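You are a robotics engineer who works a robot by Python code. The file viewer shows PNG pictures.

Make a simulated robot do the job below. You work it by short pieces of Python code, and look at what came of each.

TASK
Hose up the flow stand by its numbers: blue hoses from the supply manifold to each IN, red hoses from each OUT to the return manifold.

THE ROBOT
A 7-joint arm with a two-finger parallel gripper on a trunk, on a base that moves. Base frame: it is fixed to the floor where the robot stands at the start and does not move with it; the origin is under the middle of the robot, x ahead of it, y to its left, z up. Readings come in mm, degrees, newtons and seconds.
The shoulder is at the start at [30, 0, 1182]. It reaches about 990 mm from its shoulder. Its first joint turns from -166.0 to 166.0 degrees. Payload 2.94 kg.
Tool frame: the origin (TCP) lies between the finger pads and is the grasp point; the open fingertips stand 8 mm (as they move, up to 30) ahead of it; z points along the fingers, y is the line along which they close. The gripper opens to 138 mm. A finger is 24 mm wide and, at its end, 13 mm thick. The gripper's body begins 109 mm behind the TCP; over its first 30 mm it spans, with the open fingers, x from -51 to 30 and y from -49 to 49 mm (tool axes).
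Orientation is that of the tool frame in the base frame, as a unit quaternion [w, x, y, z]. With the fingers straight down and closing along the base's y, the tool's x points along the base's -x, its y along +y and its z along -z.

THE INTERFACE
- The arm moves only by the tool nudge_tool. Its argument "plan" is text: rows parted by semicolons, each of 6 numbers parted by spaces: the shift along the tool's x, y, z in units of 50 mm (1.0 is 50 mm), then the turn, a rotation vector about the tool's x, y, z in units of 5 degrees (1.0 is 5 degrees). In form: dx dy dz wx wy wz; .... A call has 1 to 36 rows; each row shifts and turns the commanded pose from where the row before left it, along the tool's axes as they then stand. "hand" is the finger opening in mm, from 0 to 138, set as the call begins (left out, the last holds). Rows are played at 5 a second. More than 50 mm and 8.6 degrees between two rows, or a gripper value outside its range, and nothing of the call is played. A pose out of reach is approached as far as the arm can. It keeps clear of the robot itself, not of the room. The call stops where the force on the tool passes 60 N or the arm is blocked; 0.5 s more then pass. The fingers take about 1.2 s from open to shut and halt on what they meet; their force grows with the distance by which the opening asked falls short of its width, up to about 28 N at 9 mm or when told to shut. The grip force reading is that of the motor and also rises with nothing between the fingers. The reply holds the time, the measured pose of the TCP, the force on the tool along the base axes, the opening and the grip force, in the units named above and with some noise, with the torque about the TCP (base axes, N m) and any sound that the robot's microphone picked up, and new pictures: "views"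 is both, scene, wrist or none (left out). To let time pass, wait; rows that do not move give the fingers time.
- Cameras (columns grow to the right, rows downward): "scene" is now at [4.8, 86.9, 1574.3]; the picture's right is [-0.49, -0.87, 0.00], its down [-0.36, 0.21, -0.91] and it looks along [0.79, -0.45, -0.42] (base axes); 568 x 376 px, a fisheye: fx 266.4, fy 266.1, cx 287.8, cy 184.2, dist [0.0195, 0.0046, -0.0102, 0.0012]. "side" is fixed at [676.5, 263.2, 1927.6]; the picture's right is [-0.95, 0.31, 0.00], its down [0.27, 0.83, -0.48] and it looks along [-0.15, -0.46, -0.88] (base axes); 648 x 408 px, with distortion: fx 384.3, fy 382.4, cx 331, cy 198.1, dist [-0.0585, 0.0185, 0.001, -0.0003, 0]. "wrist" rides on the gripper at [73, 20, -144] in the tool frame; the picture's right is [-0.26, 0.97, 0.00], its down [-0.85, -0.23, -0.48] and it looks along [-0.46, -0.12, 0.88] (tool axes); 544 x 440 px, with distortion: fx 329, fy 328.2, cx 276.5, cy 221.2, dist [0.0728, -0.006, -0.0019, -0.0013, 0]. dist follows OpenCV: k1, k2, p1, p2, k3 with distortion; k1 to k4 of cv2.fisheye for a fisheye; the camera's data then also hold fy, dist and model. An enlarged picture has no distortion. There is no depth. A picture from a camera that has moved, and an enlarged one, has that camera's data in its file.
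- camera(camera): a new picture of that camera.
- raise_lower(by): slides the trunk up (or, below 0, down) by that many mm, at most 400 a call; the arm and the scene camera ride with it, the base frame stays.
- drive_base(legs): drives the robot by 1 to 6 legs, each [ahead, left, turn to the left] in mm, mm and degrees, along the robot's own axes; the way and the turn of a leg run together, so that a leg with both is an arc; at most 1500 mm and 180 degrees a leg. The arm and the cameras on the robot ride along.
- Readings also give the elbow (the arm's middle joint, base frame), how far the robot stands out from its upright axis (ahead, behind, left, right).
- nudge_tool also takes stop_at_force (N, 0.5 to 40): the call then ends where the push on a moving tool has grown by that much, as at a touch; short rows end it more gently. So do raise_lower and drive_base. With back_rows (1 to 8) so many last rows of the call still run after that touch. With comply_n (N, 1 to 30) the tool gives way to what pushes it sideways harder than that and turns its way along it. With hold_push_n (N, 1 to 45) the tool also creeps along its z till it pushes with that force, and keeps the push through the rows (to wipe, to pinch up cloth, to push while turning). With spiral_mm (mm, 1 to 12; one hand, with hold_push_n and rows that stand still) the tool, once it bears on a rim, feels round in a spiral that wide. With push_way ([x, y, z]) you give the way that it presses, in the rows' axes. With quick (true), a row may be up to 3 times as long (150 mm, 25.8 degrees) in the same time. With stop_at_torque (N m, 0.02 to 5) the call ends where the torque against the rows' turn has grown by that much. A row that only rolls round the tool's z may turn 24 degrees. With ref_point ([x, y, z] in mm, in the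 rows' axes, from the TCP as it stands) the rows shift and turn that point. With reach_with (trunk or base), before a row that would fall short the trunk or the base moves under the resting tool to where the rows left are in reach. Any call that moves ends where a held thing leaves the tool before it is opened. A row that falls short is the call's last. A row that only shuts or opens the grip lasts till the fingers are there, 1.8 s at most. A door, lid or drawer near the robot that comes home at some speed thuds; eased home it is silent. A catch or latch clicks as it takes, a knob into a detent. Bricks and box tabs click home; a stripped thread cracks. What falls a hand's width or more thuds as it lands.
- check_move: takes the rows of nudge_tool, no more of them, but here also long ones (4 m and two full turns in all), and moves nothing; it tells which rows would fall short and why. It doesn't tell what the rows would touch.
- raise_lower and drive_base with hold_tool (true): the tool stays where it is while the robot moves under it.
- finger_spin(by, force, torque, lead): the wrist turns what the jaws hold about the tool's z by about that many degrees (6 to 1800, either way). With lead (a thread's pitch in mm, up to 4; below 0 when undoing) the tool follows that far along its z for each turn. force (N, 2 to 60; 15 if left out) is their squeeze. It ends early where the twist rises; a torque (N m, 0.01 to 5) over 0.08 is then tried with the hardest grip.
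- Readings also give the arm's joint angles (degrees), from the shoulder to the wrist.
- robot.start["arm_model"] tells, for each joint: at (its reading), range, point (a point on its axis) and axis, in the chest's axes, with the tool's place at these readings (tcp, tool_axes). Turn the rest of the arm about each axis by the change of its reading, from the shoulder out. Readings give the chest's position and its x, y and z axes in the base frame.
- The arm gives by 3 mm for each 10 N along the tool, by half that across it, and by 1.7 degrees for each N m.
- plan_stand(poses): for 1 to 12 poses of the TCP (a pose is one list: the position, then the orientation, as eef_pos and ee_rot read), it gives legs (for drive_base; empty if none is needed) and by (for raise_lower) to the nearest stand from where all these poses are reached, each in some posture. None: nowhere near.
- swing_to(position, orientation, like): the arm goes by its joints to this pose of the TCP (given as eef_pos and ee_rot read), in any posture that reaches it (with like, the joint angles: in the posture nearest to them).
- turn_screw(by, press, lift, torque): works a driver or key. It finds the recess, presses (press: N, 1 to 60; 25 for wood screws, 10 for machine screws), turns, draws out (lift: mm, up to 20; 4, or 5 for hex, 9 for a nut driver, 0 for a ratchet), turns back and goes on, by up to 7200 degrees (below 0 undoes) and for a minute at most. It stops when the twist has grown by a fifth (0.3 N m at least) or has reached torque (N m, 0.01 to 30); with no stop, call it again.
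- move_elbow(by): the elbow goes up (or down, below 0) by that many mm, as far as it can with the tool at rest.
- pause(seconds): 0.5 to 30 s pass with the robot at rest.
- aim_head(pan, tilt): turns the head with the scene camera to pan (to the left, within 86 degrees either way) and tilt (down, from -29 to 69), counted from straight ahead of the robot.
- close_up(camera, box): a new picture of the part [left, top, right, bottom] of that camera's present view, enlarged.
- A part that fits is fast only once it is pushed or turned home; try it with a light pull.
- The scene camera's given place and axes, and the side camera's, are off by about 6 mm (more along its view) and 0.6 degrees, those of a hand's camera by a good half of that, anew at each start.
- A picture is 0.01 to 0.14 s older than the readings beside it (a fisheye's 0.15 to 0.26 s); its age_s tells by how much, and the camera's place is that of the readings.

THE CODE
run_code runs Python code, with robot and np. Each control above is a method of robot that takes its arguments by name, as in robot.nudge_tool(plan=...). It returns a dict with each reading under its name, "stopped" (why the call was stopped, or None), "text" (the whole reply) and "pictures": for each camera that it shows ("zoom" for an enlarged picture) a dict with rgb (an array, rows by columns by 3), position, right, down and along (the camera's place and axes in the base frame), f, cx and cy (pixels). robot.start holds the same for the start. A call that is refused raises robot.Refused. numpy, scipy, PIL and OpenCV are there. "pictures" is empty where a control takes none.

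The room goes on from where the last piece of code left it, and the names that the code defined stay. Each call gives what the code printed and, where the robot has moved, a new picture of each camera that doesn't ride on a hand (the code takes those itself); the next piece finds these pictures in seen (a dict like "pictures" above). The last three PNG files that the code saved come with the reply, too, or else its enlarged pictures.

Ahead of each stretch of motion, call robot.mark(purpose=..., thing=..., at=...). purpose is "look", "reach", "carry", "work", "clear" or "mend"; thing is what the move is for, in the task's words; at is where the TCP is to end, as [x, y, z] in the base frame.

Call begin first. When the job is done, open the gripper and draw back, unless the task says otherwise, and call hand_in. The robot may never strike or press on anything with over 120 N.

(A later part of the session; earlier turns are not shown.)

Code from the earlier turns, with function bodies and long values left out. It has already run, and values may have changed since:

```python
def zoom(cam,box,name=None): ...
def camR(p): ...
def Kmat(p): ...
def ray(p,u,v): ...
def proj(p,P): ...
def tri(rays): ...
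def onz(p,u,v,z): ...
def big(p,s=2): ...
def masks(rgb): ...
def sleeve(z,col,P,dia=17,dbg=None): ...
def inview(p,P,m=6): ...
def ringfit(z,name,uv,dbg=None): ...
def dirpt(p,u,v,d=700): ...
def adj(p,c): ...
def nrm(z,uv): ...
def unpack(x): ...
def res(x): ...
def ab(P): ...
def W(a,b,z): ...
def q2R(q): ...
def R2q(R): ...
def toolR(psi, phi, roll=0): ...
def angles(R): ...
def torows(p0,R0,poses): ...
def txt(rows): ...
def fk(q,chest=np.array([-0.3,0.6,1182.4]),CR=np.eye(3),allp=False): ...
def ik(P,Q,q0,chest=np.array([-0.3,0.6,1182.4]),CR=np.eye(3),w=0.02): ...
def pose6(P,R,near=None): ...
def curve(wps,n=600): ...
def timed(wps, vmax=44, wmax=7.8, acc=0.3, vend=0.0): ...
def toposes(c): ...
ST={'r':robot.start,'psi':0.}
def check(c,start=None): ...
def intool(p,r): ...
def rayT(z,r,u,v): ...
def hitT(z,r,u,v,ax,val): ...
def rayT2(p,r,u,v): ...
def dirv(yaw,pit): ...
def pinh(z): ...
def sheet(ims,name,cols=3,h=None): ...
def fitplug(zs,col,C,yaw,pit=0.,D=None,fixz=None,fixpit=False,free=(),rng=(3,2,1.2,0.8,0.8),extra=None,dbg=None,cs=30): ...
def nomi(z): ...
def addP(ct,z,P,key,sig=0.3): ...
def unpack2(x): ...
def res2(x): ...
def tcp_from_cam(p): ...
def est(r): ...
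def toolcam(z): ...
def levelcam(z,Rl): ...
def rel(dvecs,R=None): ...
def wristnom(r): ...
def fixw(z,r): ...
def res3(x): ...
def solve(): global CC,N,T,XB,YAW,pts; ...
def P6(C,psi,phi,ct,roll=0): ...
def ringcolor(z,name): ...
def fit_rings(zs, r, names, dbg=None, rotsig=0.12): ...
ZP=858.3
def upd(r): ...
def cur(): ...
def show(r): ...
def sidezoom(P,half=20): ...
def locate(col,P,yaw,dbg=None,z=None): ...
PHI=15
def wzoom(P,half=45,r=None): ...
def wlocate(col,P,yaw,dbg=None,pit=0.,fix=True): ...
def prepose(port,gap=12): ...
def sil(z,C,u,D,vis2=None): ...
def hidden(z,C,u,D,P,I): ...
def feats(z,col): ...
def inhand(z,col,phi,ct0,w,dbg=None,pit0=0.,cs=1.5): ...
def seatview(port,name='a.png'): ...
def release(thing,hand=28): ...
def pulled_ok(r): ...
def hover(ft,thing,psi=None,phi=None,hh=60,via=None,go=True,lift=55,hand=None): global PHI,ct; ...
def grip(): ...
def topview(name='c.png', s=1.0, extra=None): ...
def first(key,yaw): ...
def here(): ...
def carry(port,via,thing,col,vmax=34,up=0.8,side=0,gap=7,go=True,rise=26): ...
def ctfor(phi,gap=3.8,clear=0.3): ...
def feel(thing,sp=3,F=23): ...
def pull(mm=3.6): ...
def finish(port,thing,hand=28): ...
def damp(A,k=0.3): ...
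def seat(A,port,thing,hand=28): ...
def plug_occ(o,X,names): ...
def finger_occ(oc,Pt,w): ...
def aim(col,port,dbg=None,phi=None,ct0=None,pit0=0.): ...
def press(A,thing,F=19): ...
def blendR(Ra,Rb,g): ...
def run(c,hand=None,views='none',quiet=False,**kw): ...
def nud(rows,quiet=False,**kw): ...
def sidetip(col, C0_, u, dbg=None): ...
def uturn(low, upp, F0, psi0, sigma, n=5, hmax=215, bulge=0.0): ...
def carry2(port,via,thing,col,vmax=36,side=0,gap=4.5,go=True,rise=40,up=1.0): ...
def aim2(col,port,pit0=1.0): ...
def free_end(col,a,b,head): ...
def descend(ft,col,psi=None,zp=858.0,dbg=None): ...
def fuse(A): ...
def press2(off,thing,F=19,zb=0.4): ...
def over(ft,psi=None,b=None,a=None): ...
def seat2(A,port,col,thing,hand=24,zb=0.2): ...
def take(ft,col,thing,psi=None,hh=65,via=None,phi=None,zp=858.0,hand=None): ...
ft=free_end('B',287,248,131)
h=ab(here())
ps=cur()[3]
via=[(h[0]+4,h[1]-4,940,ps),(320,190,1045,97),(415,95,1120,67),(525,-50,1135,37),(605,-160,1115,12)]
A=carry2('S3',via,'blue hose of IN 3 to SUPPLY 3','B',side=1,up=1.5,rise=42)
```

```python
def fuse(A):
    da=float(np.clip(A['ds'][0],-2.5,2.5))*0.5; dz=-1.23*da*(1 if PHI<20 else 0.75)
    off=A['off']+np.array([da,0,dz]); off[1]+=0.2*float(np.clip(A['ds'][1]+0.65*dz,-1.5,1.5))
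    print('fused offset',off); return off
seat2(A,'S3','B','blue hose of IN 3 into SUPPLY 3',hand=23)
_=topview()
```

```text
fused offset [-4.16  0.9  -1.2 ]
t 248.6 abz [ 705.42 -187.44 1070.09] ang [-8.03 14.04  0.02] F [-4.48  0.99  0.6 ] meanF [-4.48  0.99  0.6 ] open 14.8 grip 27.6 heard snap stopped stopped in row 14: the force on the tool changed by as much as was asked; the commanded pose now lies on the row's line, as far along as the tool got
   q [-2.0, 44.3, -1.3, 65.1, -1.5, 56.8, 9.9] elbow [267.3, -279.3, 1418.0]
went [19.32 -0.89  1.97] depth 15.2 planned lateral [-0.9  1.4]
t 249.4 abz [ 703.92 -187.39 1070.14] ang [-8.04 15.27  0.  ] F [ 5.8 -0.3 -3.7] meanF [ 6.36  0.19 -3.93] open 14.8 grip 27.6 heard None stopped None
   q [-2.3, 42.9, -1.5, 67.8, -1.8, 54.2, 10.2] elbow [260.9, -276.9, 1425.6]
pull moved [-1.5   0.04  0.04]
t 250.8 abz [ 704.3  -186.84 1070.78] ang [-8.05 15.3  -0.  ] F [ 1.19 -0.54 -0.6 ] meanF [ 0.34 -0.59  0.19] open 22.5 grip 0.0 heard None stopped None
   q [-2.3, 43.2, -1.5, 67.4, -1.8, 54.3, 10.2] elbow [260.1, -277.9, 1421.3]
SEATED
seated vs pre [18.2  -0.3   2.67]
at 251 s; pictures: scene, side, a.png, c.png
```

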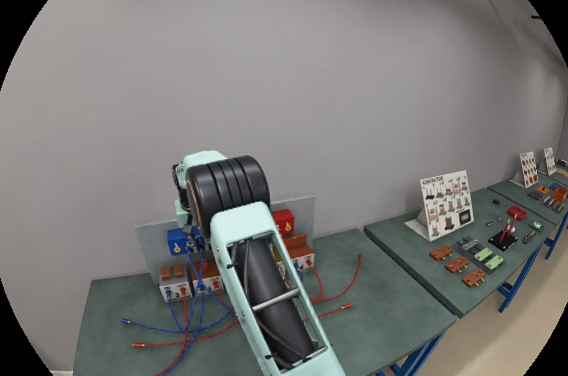

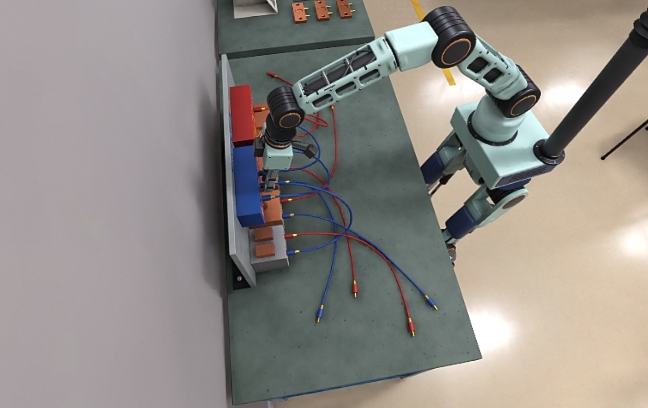

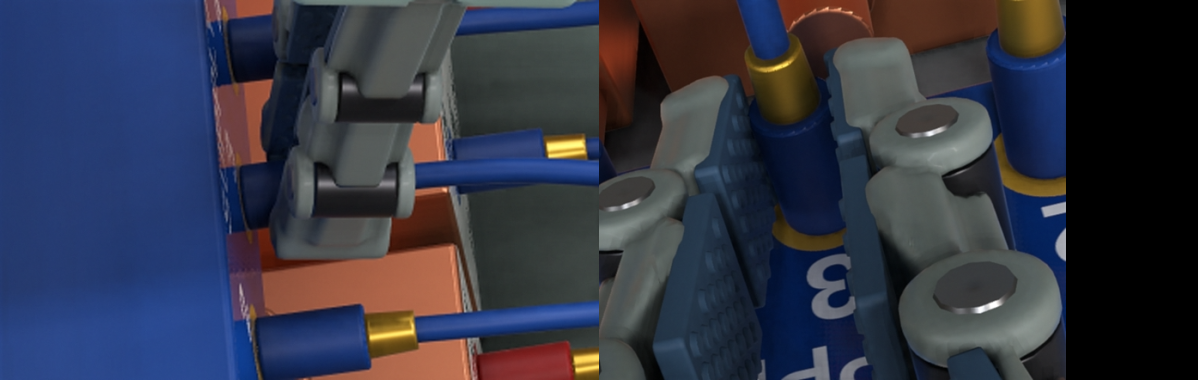

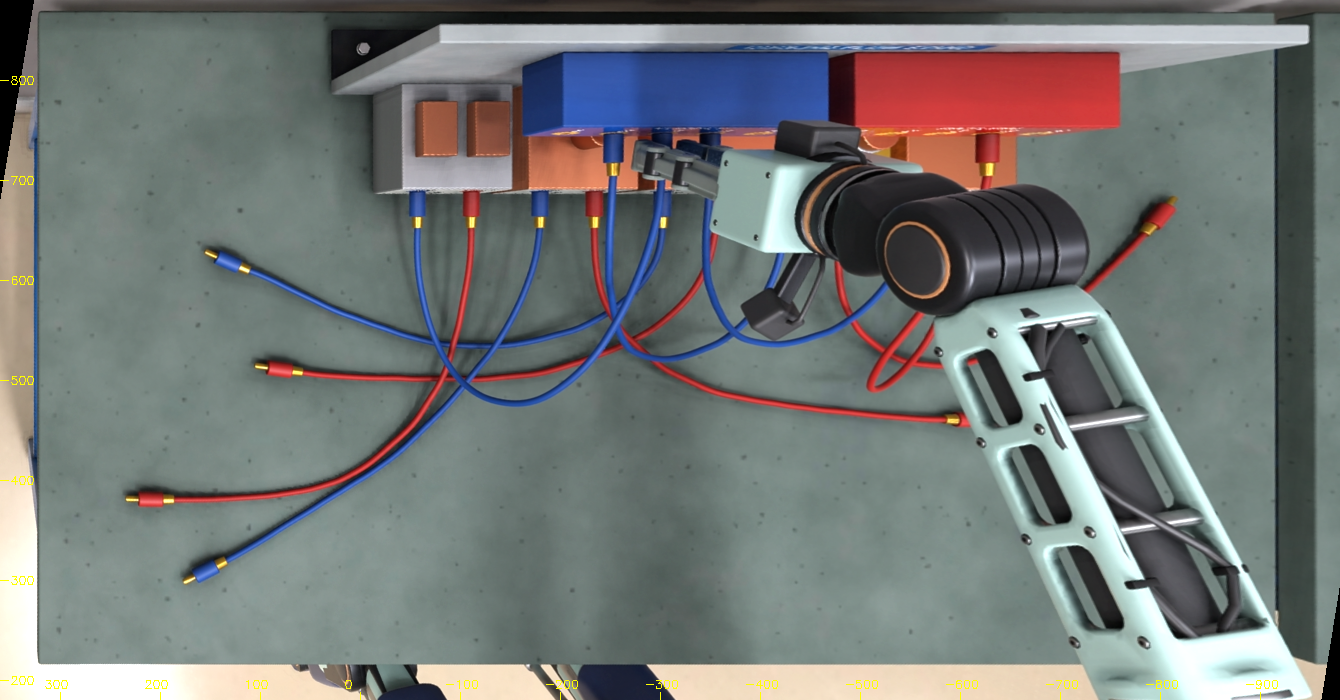

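```python
ft=free_end('R',381,198,90)
take(ft,'R','red hose of OUT 3, free plug',hh=60,hand=28,zp=857.8,via=over(ft,a=470,b=110))
h=ab(here()); ps=cur()[3]
via=[(h[0]-3,h[1]-6,945,ps),(375,115,1040,72),(440,-5,1115,45),(525,-135,1130,2),(535,-300,1120,-32),(600,-405,1105,-22)]
A=carry2('T3',via,'red hose of OUT 3 to RETURN 3','R',side=-1,up=1.5,rise=42)
```

```text
free end [383.8  210.23 858.3 ] 81.6 82 0.75
18 every row is in reach
t 254.7 abz [383.68 198.57 943.9 ] ang [81.46 15.11 -0.15] F [0.5  0.07 0.4 ] meanF [0.5  0.07 0.4 ] open 27.7 grip 0.1 heard None stopped None
   q [-23.9, 45.4, 25.4, 91.6, -14.2, 34.8, -30.1] elbow [238.1, -158.9, 1416.5]
  err [-0.03 -0.56  1.11] [-0.11  0.11 -0.15]
plug [382.98 211.25 858.3 ] 81.1 70 0.64 free [382.63 209.06 861.61] -1.1
t 256.2 abz [381.26 199.73 882.97] ang [81.4  15.18 -0.05] F [ 0.24  1.14 -0.1 ] meanF [ 0.24  1.14 -0.1 ] open 28.1 grip 0.2 heard None stopped None
   q [-25.8, 51.6, 22.9, 91.5, -16.0, 28.6, -29.3] elbow [256.7, -143.7, 1383.0]
  err [-1.54  0.57  0.67] [ 0.25  0.18 -0.05]
in tool [-3.65 -0.39 25.38] yaw -0.28 pit -0.37 level error (along,side,up) [-1.   -0.39  0.92] 68 0.4
t 256.9 abz [381.06 199.56 882.63] ang [81.41 15.16 -0.03] F [ 0.65 -0.31  0.9 ] meanF [0.03 0.06 0.01] open 15.1 grip 27.9 heard None stopped None
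   q [-25.8, 51.7, 22.9, 91.5, -16.0, 28.6, -29.3] elbow [256.7, -143.7, 1383.0]
32 every row is in reach
t 263.7 abz [ 687.79 -417.86 1068.7 ] ang [-8.12 14.99 -0.09] F [-0.27 -0.24 -0.7 ] meanF [-0.27 -0.24 -0.7 ] open 15.1 grip 28.3 heard None stopped None
   q [22.7, 41.7, 3.7, 70.4, 0.7, 53.4, -12.5] elbow [233.3, -386.0, 1430.7]
  err [-0.67 -0.48  0.42] [-0.17 -0.01 -0.09]
rings [-1.18  1.09 -1.39 -0.17 -0.17 -0.1 ] {'T3': 22, 'T2': 32, 'T1': 60, 'T5': 41} 0.105
in hand [-4.39 -0.12 27.09] pit 1.41 44 1.05 | tip-port [-5.52 -0.27  1.  ] axis deg (b,z) [0.13 1.6 ]
side - wrist [ 0.51  0.44 -0.  ] 38 0.66
at 265 s; pictures: scene, side, c.png, a.png, b.png
```

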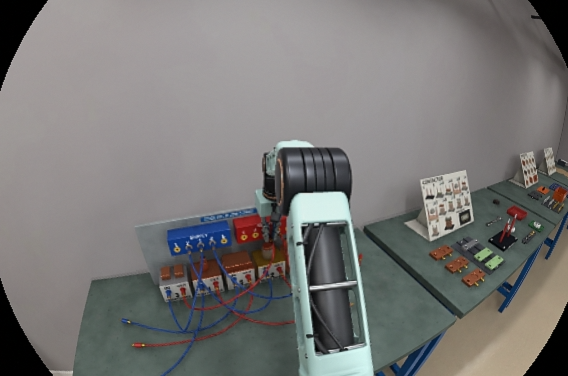

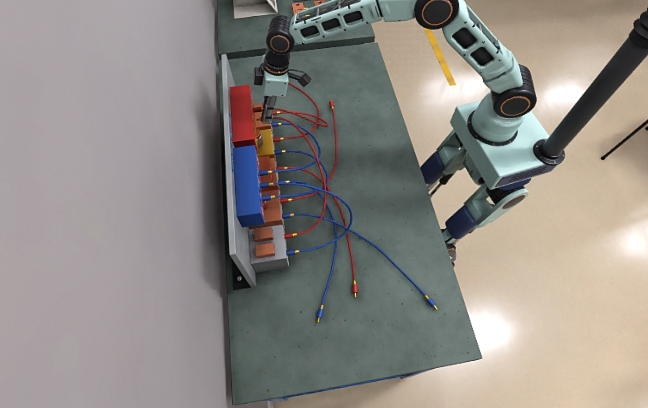

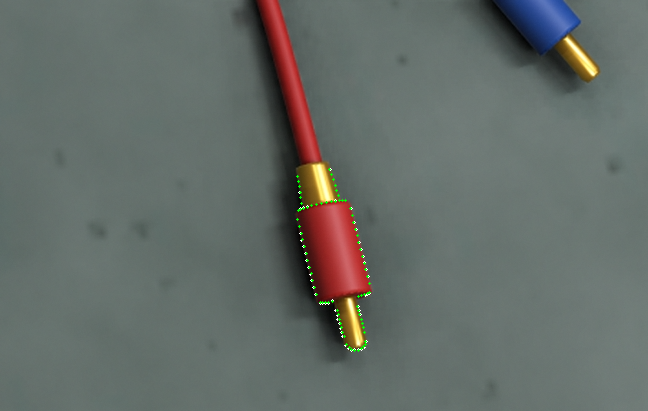

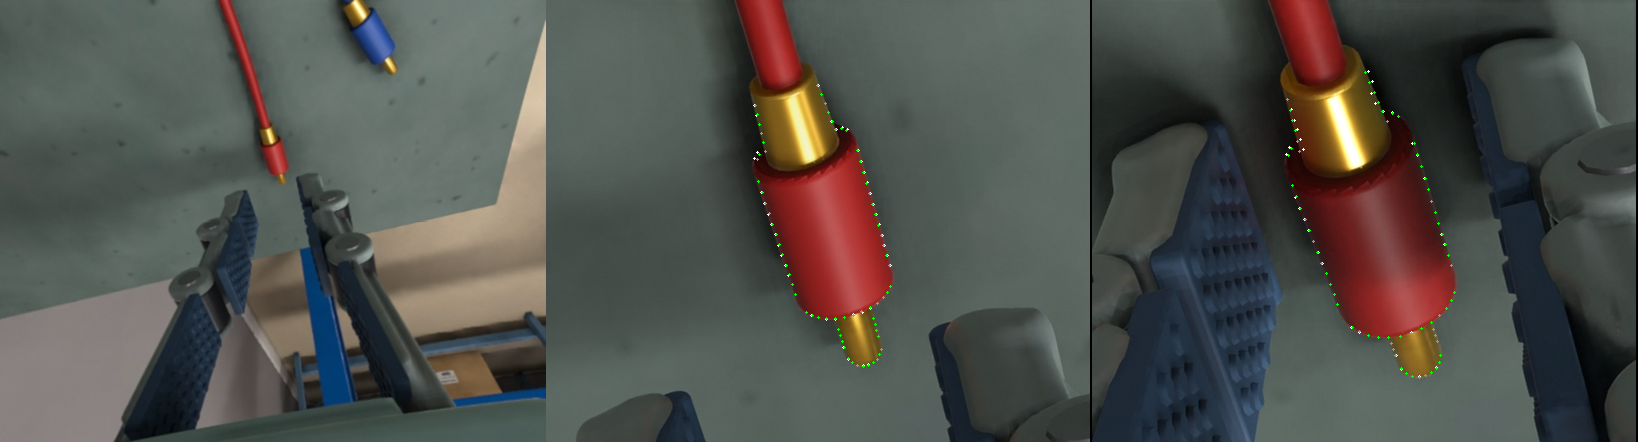

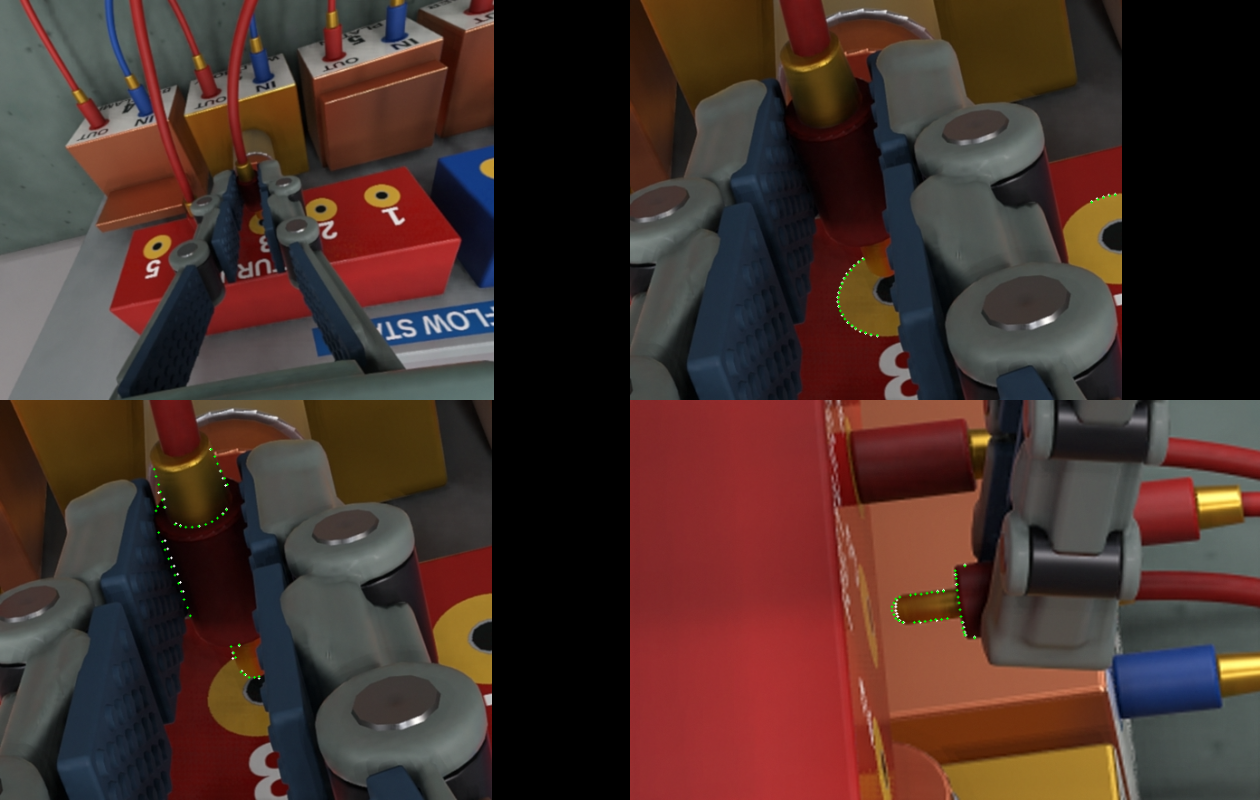

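```python
seat2(A,'T3','R','red hose of OUT 3 into RETURN 3',hand=23)
_=topview()
```

```text
fused offset [-5.27 -0.23  0.69]
t 267.6 abz [ 707.01 -416.74 1069.36] ang [-7.97 14.11 -0.21] F [-4.73  2.77  0.  ] meanF [-4.73  2.77  0.  ] open 15.1 grip 27.9 heard snap stopped stopped in row 13: the force on the tool changed by as much as was asked; the commanded pose now lies on the row's line, as far along as the tool got
   q [21.8, 45.9, 3.4, 62.5, 0.3, 57.8, -11.9] elbow [252.9, -390.6, 1408.1]
went [19.22  1.13  0.66] depth 14.0 planned lateral [ 0.23 -0.49]
t 268.4 abz [ 706.76 -417.59 1068.46] ang [-7.89 15.26  0.19] F [ 5.19  1.13 -0.9 ] meanF [ 5.69  1.1  -1.15] open 15.1 grip 27.8 heard None stopped None
   q [22.4, 44.6, 3.8, 65.0, 0.8, 55.5, -12.4] elbow [247.0, -390.9, 1416.7]
pull moved [-0.25 -0.86 -0.9 ]
t 269.9 abz [ 706.81 -417.12 1068.14] ang [-7.95 15.24  0.23] F [-0.69 -0.1  -0.1 ] meanF [-0.    0.08  0.27] open 22.6 grip 0.0 heard None stopped None
   q [22.3, 44.9, 3.8, 64.7, 0.8, 55.6, -12.3] elbow [250.9, -391.2, 1415.9]
SEATED
seated vs pre [19.02  0.74 -0.56]
at 270 s; pictures: scene, side, a.png, c.png
```

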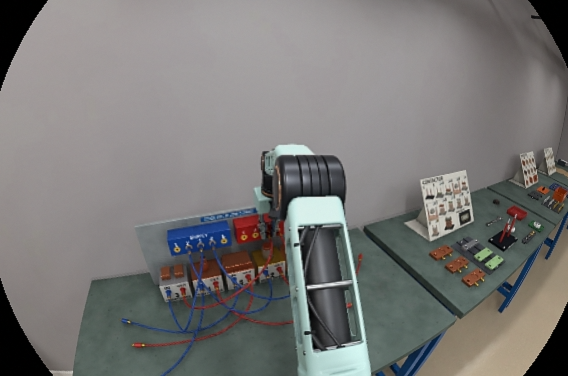

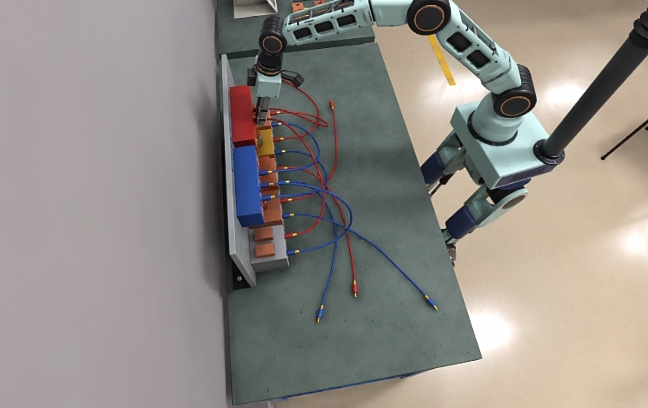

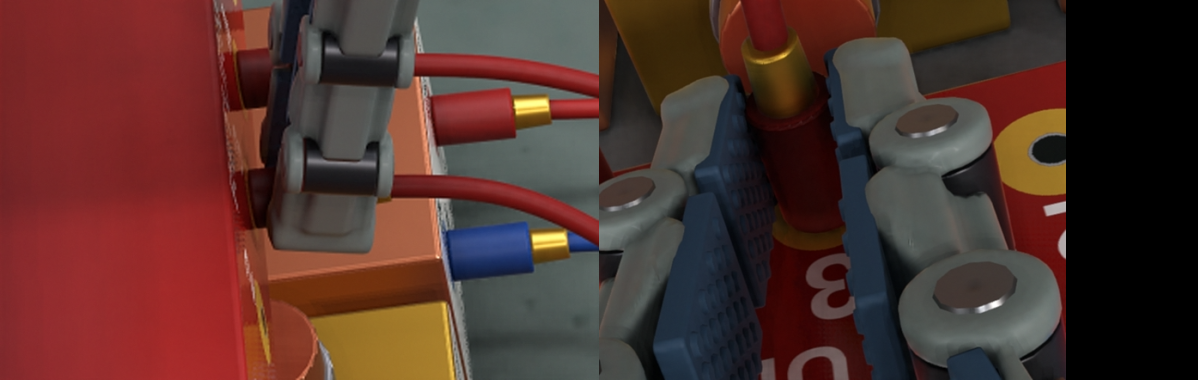

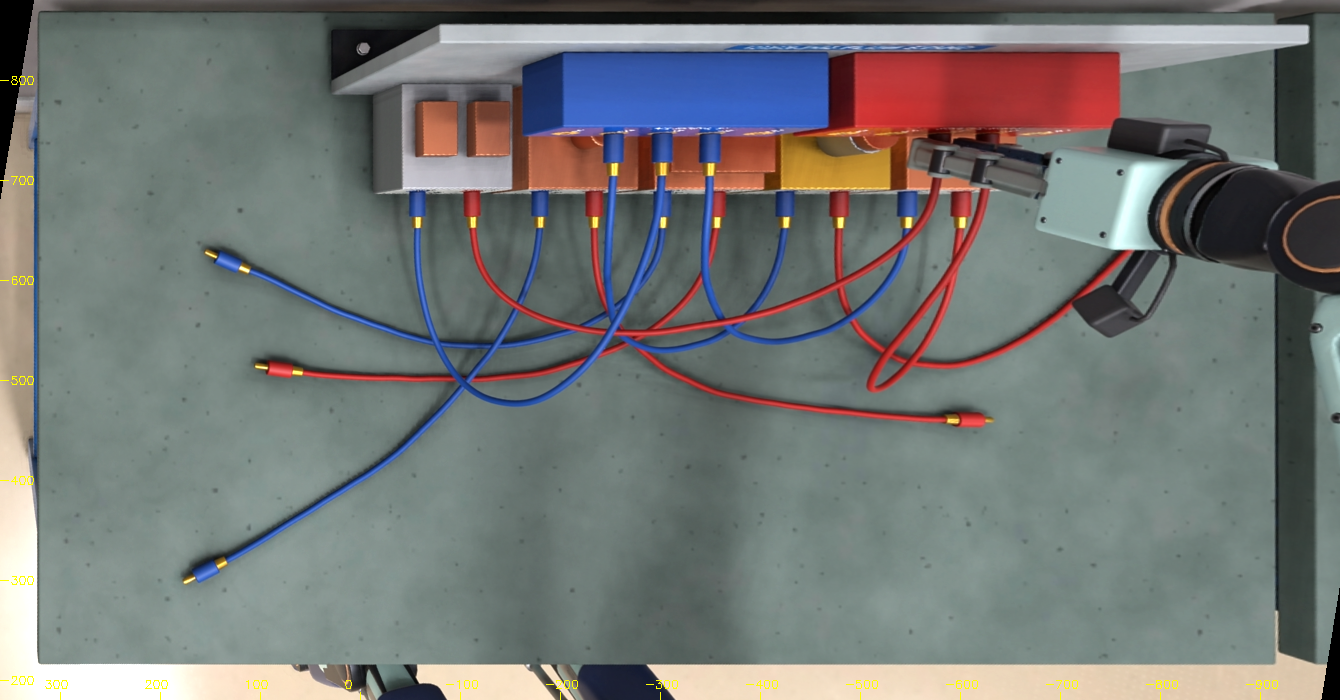

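```python
ft=free_end('R',460,-607,-91)
take(ft,'R','red hose of OUT 1, free plug',hh=60,hand=28,zp=857.8,via=[np.r_[W(465,-590,1150),-72,15,0]])
h=ab(here()); ps=cur()[3]
via=[(h[0]-12,h[1]+3,945,ps),(425,-530,1045,-85),(470,-450,1120,-60),(545,-380,1135,-33),(608,-345,1112,-15)]
A=carry2('T1',via,'red hose of OUT 1 to RETURN 1','R',side=-1,up=1.2,rise=42)
```

```text
free end [ 463.05 -604.6   858.3 ] -98.8 68 0.34
17 every row is in reach
t 273.7 abz [ 460.57 -594.48  942.21] ang [-98.91  14.88  -0.1 ] F [0.3  0.75 0.1 ] meanF [0.3  0.75 0.1 ] open 27.7 grip 0.2 heard None stopped None
   q [18.1, 39.3, -24.4, 103.2, 3.6, 33.2, 59.4] elbow [224.1, -381.5, 1443.0]
  err [-2.64 -0.97 -0.58] [-0.1  -0.12 -0.1 ]
plug [ 463.29 -606.84  858.3 ] -98.6 70 0.68 free [ 463.67 -604.89  861.28] -1.0
t 275.3 abz [ 461.18 -595.45  882.58] ang [-98.81  14.86  -0.1 ] F [0.48 0.17 0.4 ] meanF [0.48 0.17 0.4 ] open 27.7 grip 0.0 heard None stopped None
   q [19.8, 46.4, -22.3, 102.8, 5.7, 26.6, 59.2] elbow [251.1, -393.0, 1409.0]
  err [-2.24 -0.7   0.28] [-0.24 -0.14 -0.1 ]
in tool [-5.48  2.18 27.09] yaw 0.31 pit 0.2 level error (along,side,up) [ 1.21  2.18 -0.26] 68 0.56
t 276.0 abz [ 461.19 -595.44  882.48] ang [-98.8   14.86  -0.09] F [-0.37  0.45  0.1 ] meanF [ 0.07 -0.08 -0.03] open 15.0 grip 27.9 heard None stopped None
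   q [19.8, 46.4, -22.3, 102.8, 5.7, 26.6, 59.2] elbow [251.1, -393.0, 1409.0]
23 every row is in reach
t 281.1 abz [ 685.87 -337.89 1069.34] ang [-7.85 15.08 -0.27] F [-0.04  0.3  -0.3 ] meanF [-0.04  0.3  -0.3 ] open 14.7 grip 28.0 heard None stopped None
   q [9.0, 39.2, -6.2, 74.8, 6.5, 51.3, -8.9] elbow [237.3, -329.8, 1439.1]
  err [-0.38 -0.5   0.19] [ 0.1   0.08 -0.27]
rings [-1.34  1.37 -1.25 -0.07 -0.27 -0.06] {'T1': 21, 'S5': 60, 'T3': 20, 'S4': 41, 'T4': 7, 'T5': 60} 0.128
in hand [-6.53 -0.13 29.39] pit 3.07 44 1.16 | tip-port [-4.76  0.24  1.1 ] axis deg (b,z) [0.08 3.42]
side - wrist [-0.11 -0.68 -0.  ] 36 0.63
at 281 s; pictures: scene, side, c.png, a.png, b.png
```

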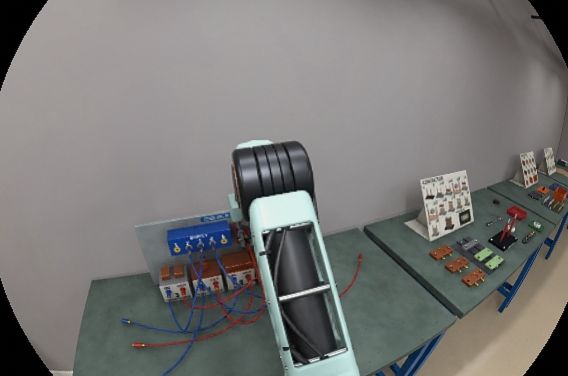

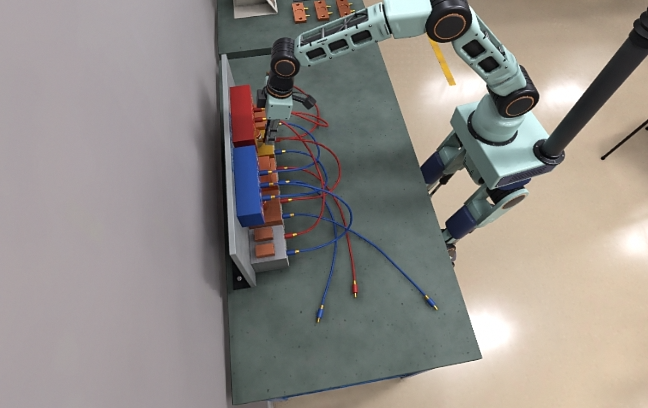

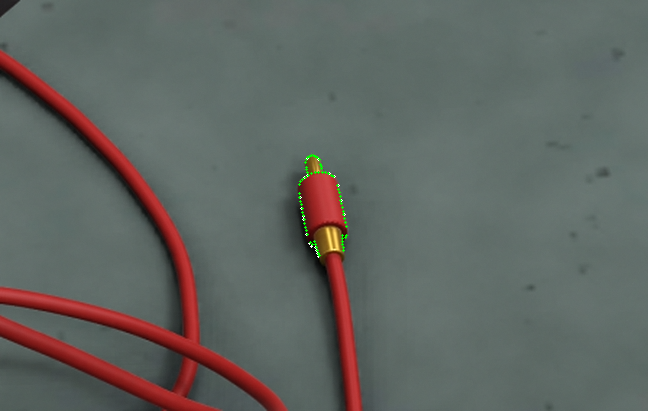

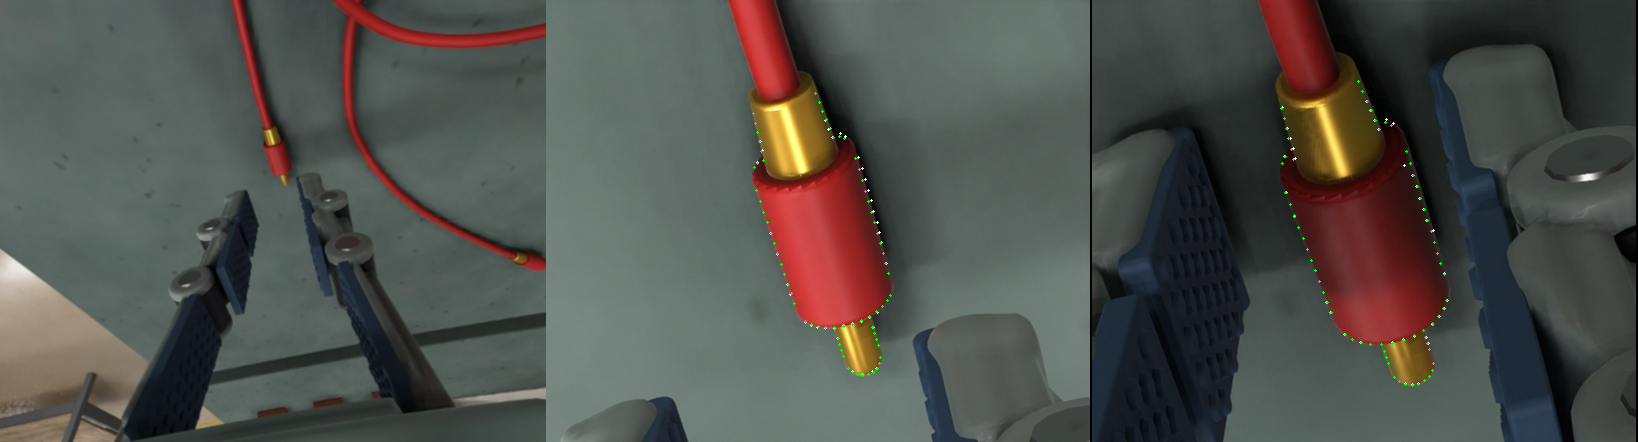

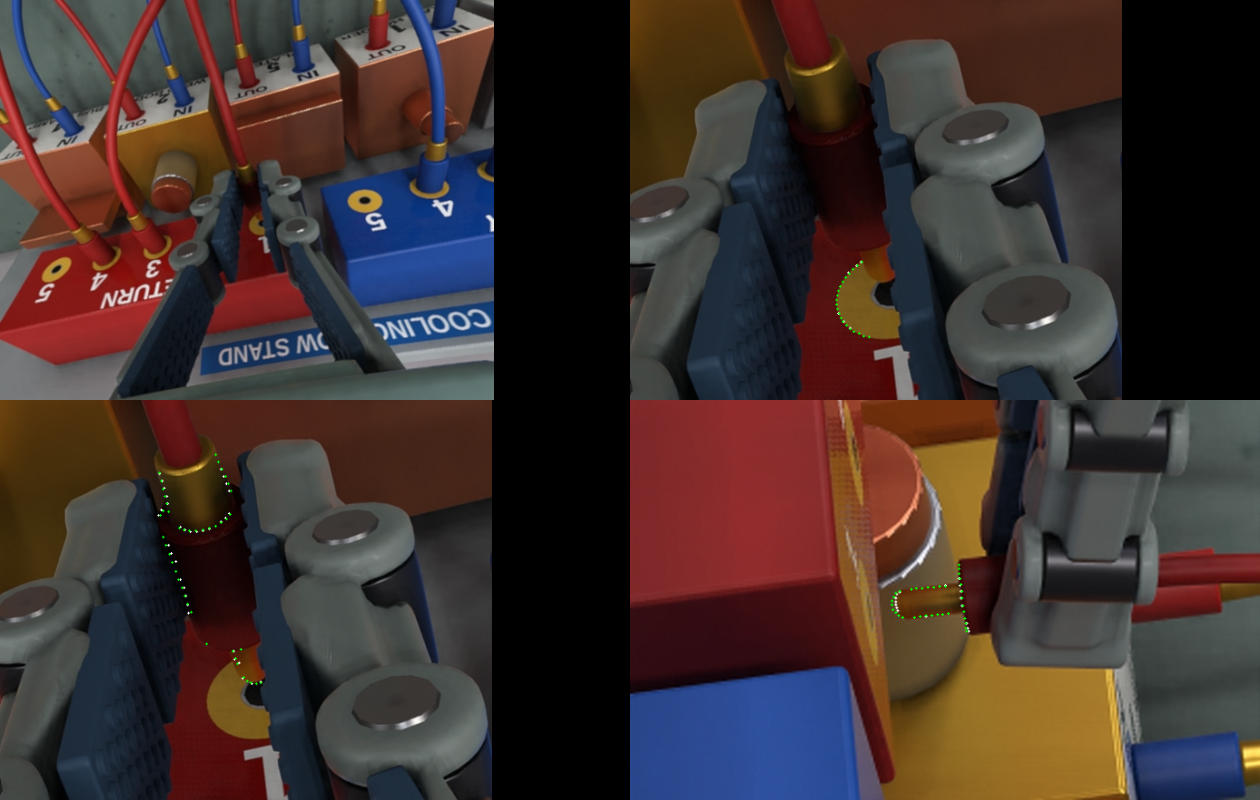

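```python
seat2(A,'T1','R','red hose of OUT 1 into RETURN 1',hand=23,zb=0.0)
_=topview()
```

```text
fused offset [-4.81  0.11  1.16]
t 284.1 abz [ 705.79 -337.99 1068.57] ang [-7.77 14.39  0.1 ] F [-5.71  1.12  2.8 ] meanF [-5.71  1.12  2.8 ] open 14.7 grip 28.3 heard snap stopped stopped in row 13: the force on the tool changed by as much as was asked; the commanded pose now lies on the row's line, as far along as the tool got
   q [9.5, 43.4, -5.9, 67.3, 6.7, 55.4, -8.7] elbow [257.2, -335.9, 1421.3]
went [19.92 -0.1  -0.77] depth 15.1 planned lateral [-0.11 -1.16]
t 285.0 abz [ 704.52 -337.56 1067.85] ang [-7.69 15.48 -0.09] F [9.1  0.66 0.5 ] meanF [8.29 0.21 0.23] open 14.7 grip 27.4 heard None stopped None
   q [9.4, 42.0, -5.9, 70.0, 6.7, 52.9, -8.9] elbow [251.2, -333.5, 1430.3]
pull moved [-1.27  0.43 -0.72]
t 286.4 abz [ 705.08 -337.51 1068.35] ang [-7.72 15.54 -0.1 ] F [-0.92 -0.63  0.  ] meanF [-0.4  -0.14 -0.35] open 22.8 grip 0.0 heard None stopped None
   q [9.4, 42.2, -5.9, 69.6, 6.7, 53.0, -8.8] elbow [251.8, -331.2, 1427.7]
SEATED
seated vs pre [19.21  0.38 -0.99]
at 286 s; pictures: scene, side, a.png, c.png
```

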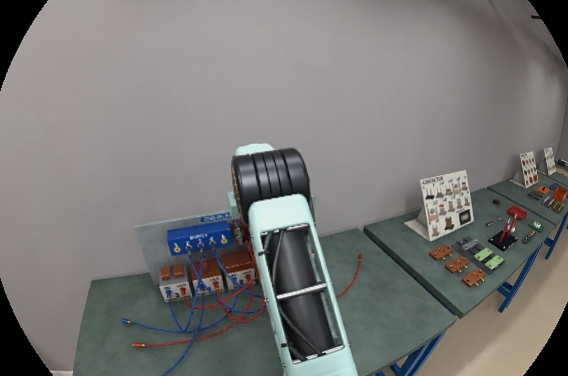

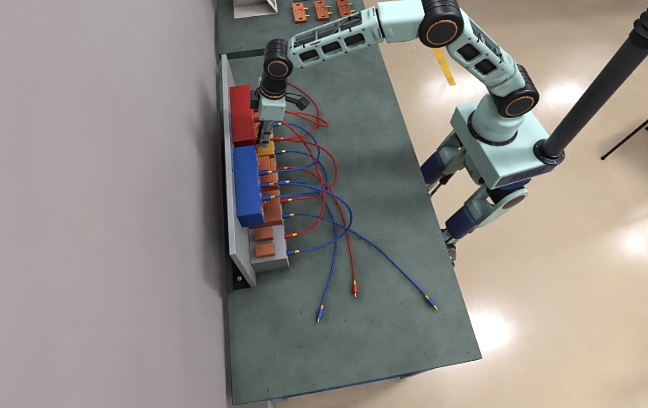

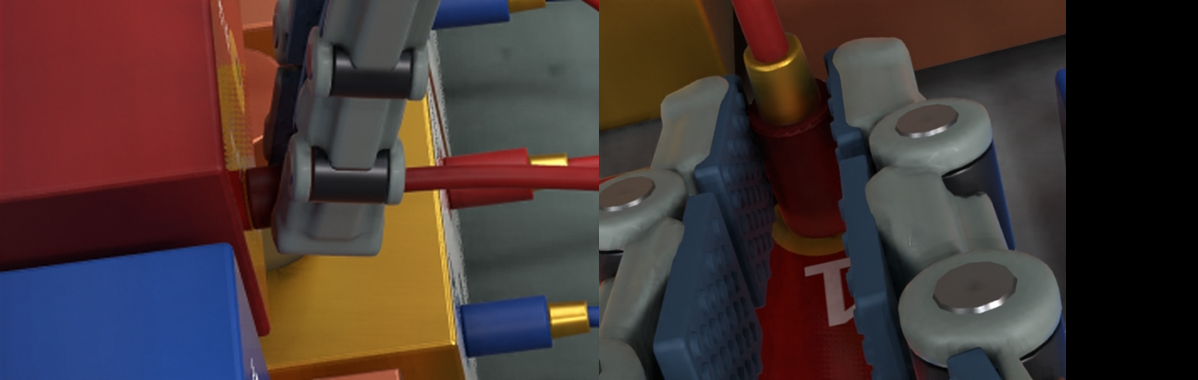

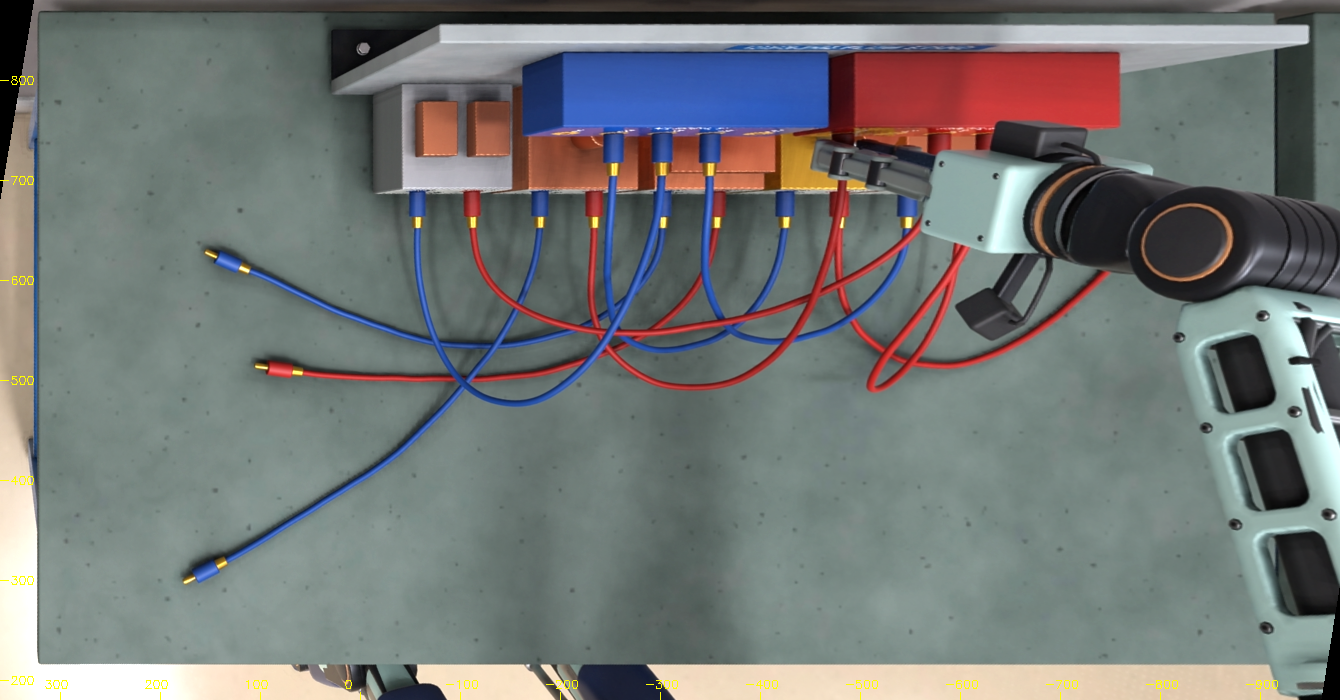

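```python
ft=free_end('B',312,152,118)
take(ft,'B','blue hose of IN 1, free plug',hh=60,hand=28,zp=857.8,via=over(ft,a=440,b=0))
h=ab(here()); ps=cur()[3]
via=[(h[0]-3,h[1]-8,935,ps),(285,60,985,102),(310,-40,1065,82),(400,-85,1130,55),(510,-98,1138,29),(600,-105,1115,8)]
A=carry2('S1',via,'blue hose of IN 1 to SUPPLY 1','B',side=1,up=1.5,rise=42)
```

```text
free end [312.27 155.46 858.3 ] 109.6 82 0.83
21 every row is in reach
t 291.0 abz [314.87 144.65 941.26] ang [109.49  14.93   0.14] F [-0.38 -0.15 -0.6 ] meanF [-0.38 -0.15 -0.6 ] open 27.6 grip 0.0 heard None stopped None
   q [-18.9, 39.8, 29.1, 104.7, -7.6, 33.9, -62.1] elbow [224.8, -189.1, 1444.5]
  err [-2.54 -0.97 -1.53] [-0.15 -0.07  0.14]
plug [311.01 154.98 858.3 ] 108.9 70 0.52 free [311.38 153.78 860.23] -0.8
t 292.7 abz [316.27 143.82 882.  ] ang [108.95  14.92   0.17] F [ 0.03 -0.2   1.8 ] meanF [ 0.03 -0.2   1.8 ] open 27.6 grip 0.1 heard None stopped None
   q [-21.0, 46.5, 26.1, 104.6, -10.0, 27.2, -61.4] elbow [247.3, -173.5, 1411.8]
  err [-0.2  -0.37 -0.3 ] [ 0.03 -0.08  0.17]
in tool [-4.9  -0.68 25.27] yaw 0.06 pit -0.11 level error (along,side,up) [ 0.18 -0.68  1.35] 68 0.38
t 293.4 abz [316.03 143.57 881.8 ] ang [108.96  14.9    0.2 ] F [0.26 0.34 0.8 ] meanF [-0.16  0.35  0.04] open 14.8 grip 28.0 heard None stopped None
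   q [-21.0, 46.5, 26.1, 104.7, -10.0, 27.2, -61.4] elbow [247.3, -173.5, 1411.8]
26 every row is in reach
t 298.9 abz [ 686.33 -106.38 1068.18] ang [-7.79 14.9  -0.03] F [-0.18 -0.13 -0.5 ] meanF [-0.18 -0.13 -0.5 ] open 14.8 grip 28.5 heard None stopped None
   q [-2.8, 44.1, 11.4, 66.7, -15.0, 56.3, 24.7] elbow [264.4, -266.0, 1418.2]
  err [-0.95  1.    0.34] [ 0.15 -0.1  -0.03]
rings [-1.32  0.53 -0.57 -0.06 -0.19  0.01] {'S1': 23, 'S3': 22, 'S4': 42, 'S5': 60} 0.137
in hand [-5.4  -0.02 26.89] pit 0.97 45 1.03 | tip-port [-6.11  1.61  1.48] axis deg (b,z) [0.69 1.07]
side - wrist [ 1.28  0.54 -0.  ] 38 0.69
at 299 s; pictures: scene, side, c.png, a.png, b.png
```

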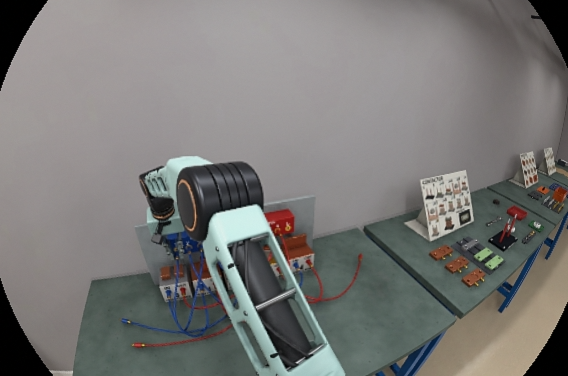

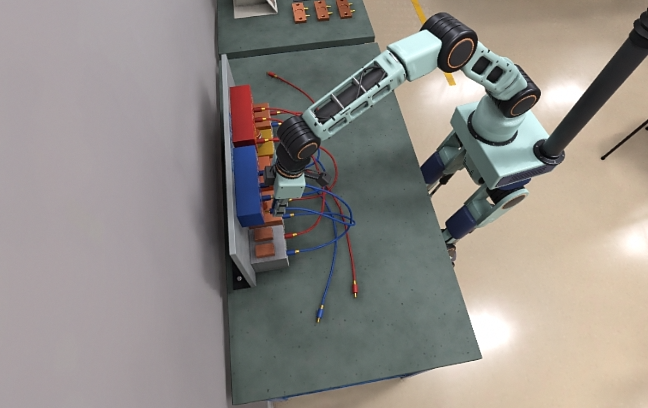

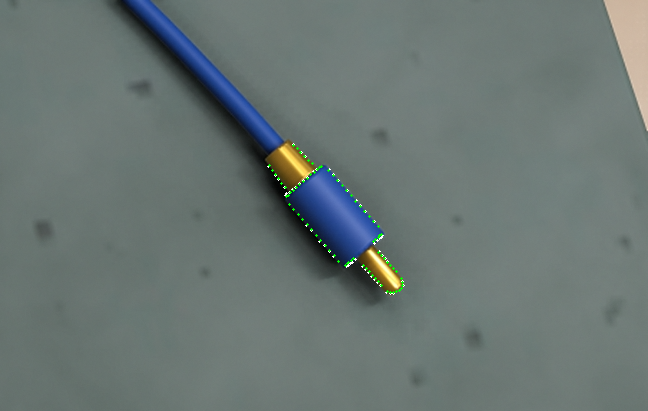

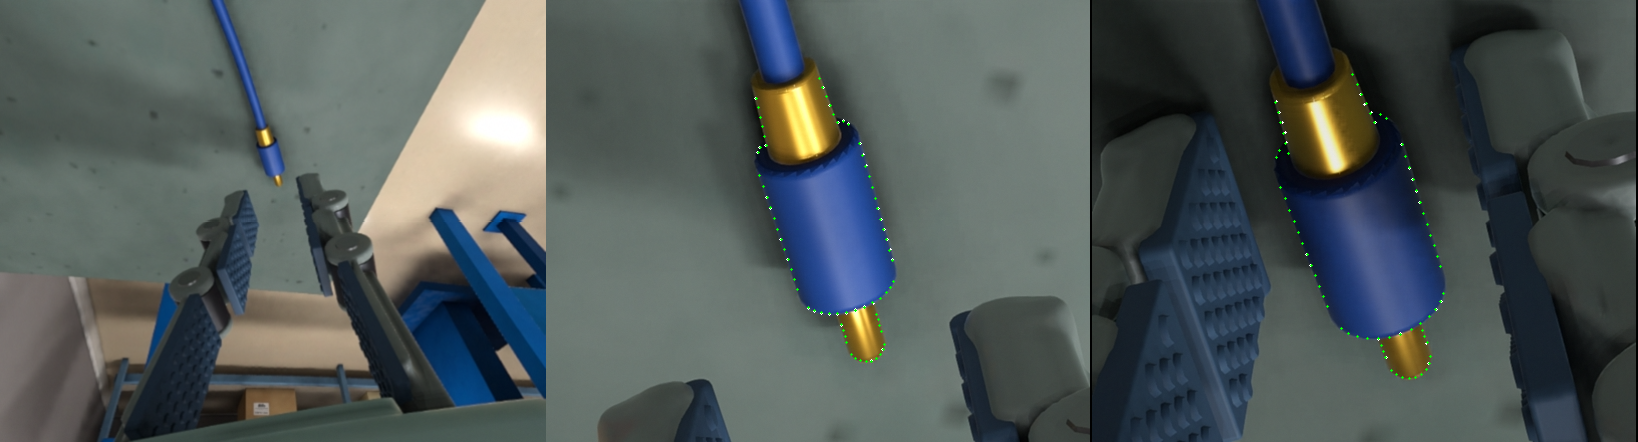

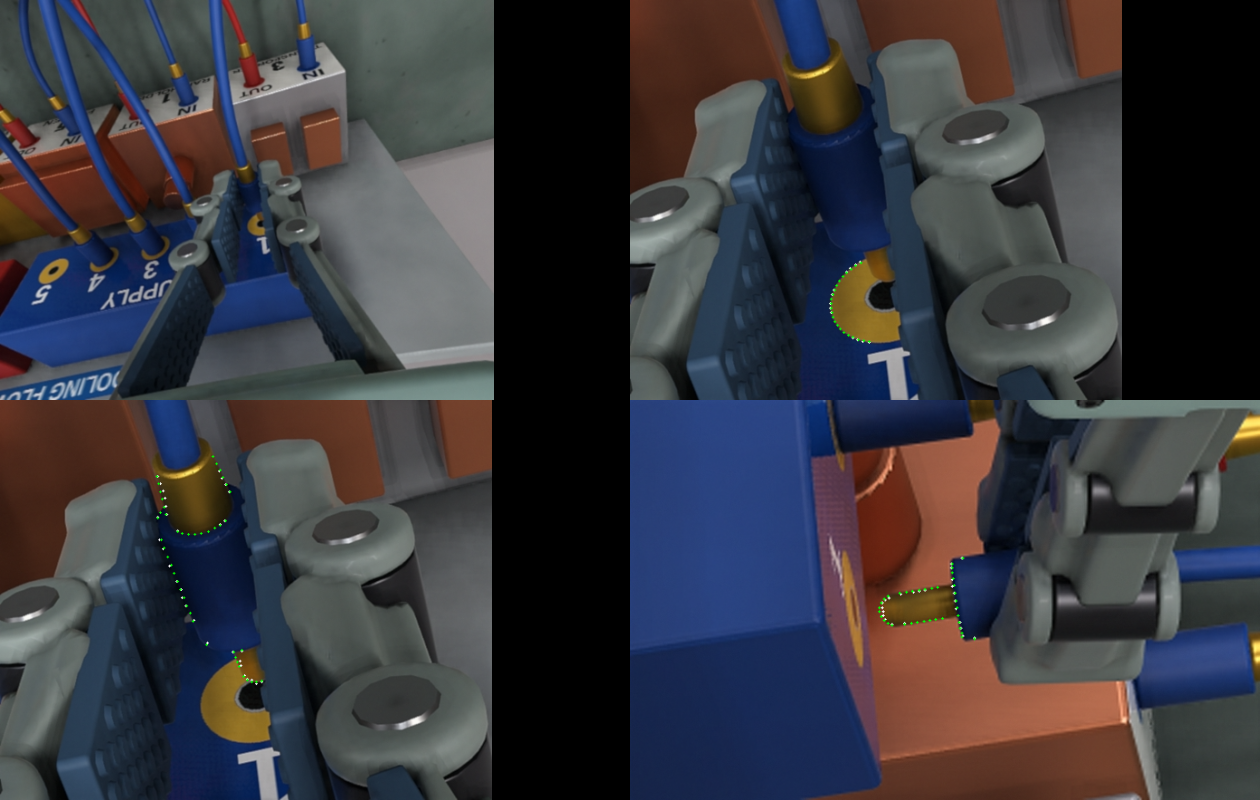

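```python
seat2(A,'S1','B','blue hose of IN 1 into SUPPLY 1',hand=23,zb=0.5)
_=topview()
```

```text
fused offset [-5.47  1.62  0.69]
t 302.2 abz [ 705.62 -107.86 1068.19] ang [-7.7  14.19  0.08] F [-5.19  0.99  1.3 ] meanF [-5.19  0.99  1.3 ] open 14.8 grip 27.9 heard snap stopped stopped in row 12: the force on the tool changed by as much as was asked; the commanded pose now lies on the row's line, as far along as the tool got
   q [-2.6, 48.3, 11.5, 58.9, -14.4, 60.4, 22.7] elbow [280.4, -268.1, 1398.4]
went [19.29 -1.48  0.01] depth 13.8 planned lateral [-1.62 -0.19]
t 303.0 abz [ 704.32 -107.97 1067.18] ang [-7.65 15.55 -0.1 ] F [ 7.26  2.23 -0.3 ] meanF [ 6.45  1.79 -0.98] open 14.8 grip 28.3 heard None stopped None
   q [-2.8, 46.6, 11.1, 62.2, -15.0, 57.5, 23.6] elbow [271.2, -268.0, 1405.4]
pull moved [-1.3  -0.1  -1.01]
t 304.4 abz [ 704.22 -108.03 1067.43] ang [-7.72 15.53 -0.12] F [-0.35 -0.35 -0.1 ] meanF [ 0.14  0.26 -0.21] open 22.9 grip 0.1 heard None stopped None
   q [-2.9, 46.9, 11.0, 61.8, -15.0, 57.7, 23.6] elbow [275.3, -267.9, 1405.4]
SEATED
seated vs pre [17.89 -1.65 -0.75]
at 304 s; pictures: scene, side, a.png, c.png
```

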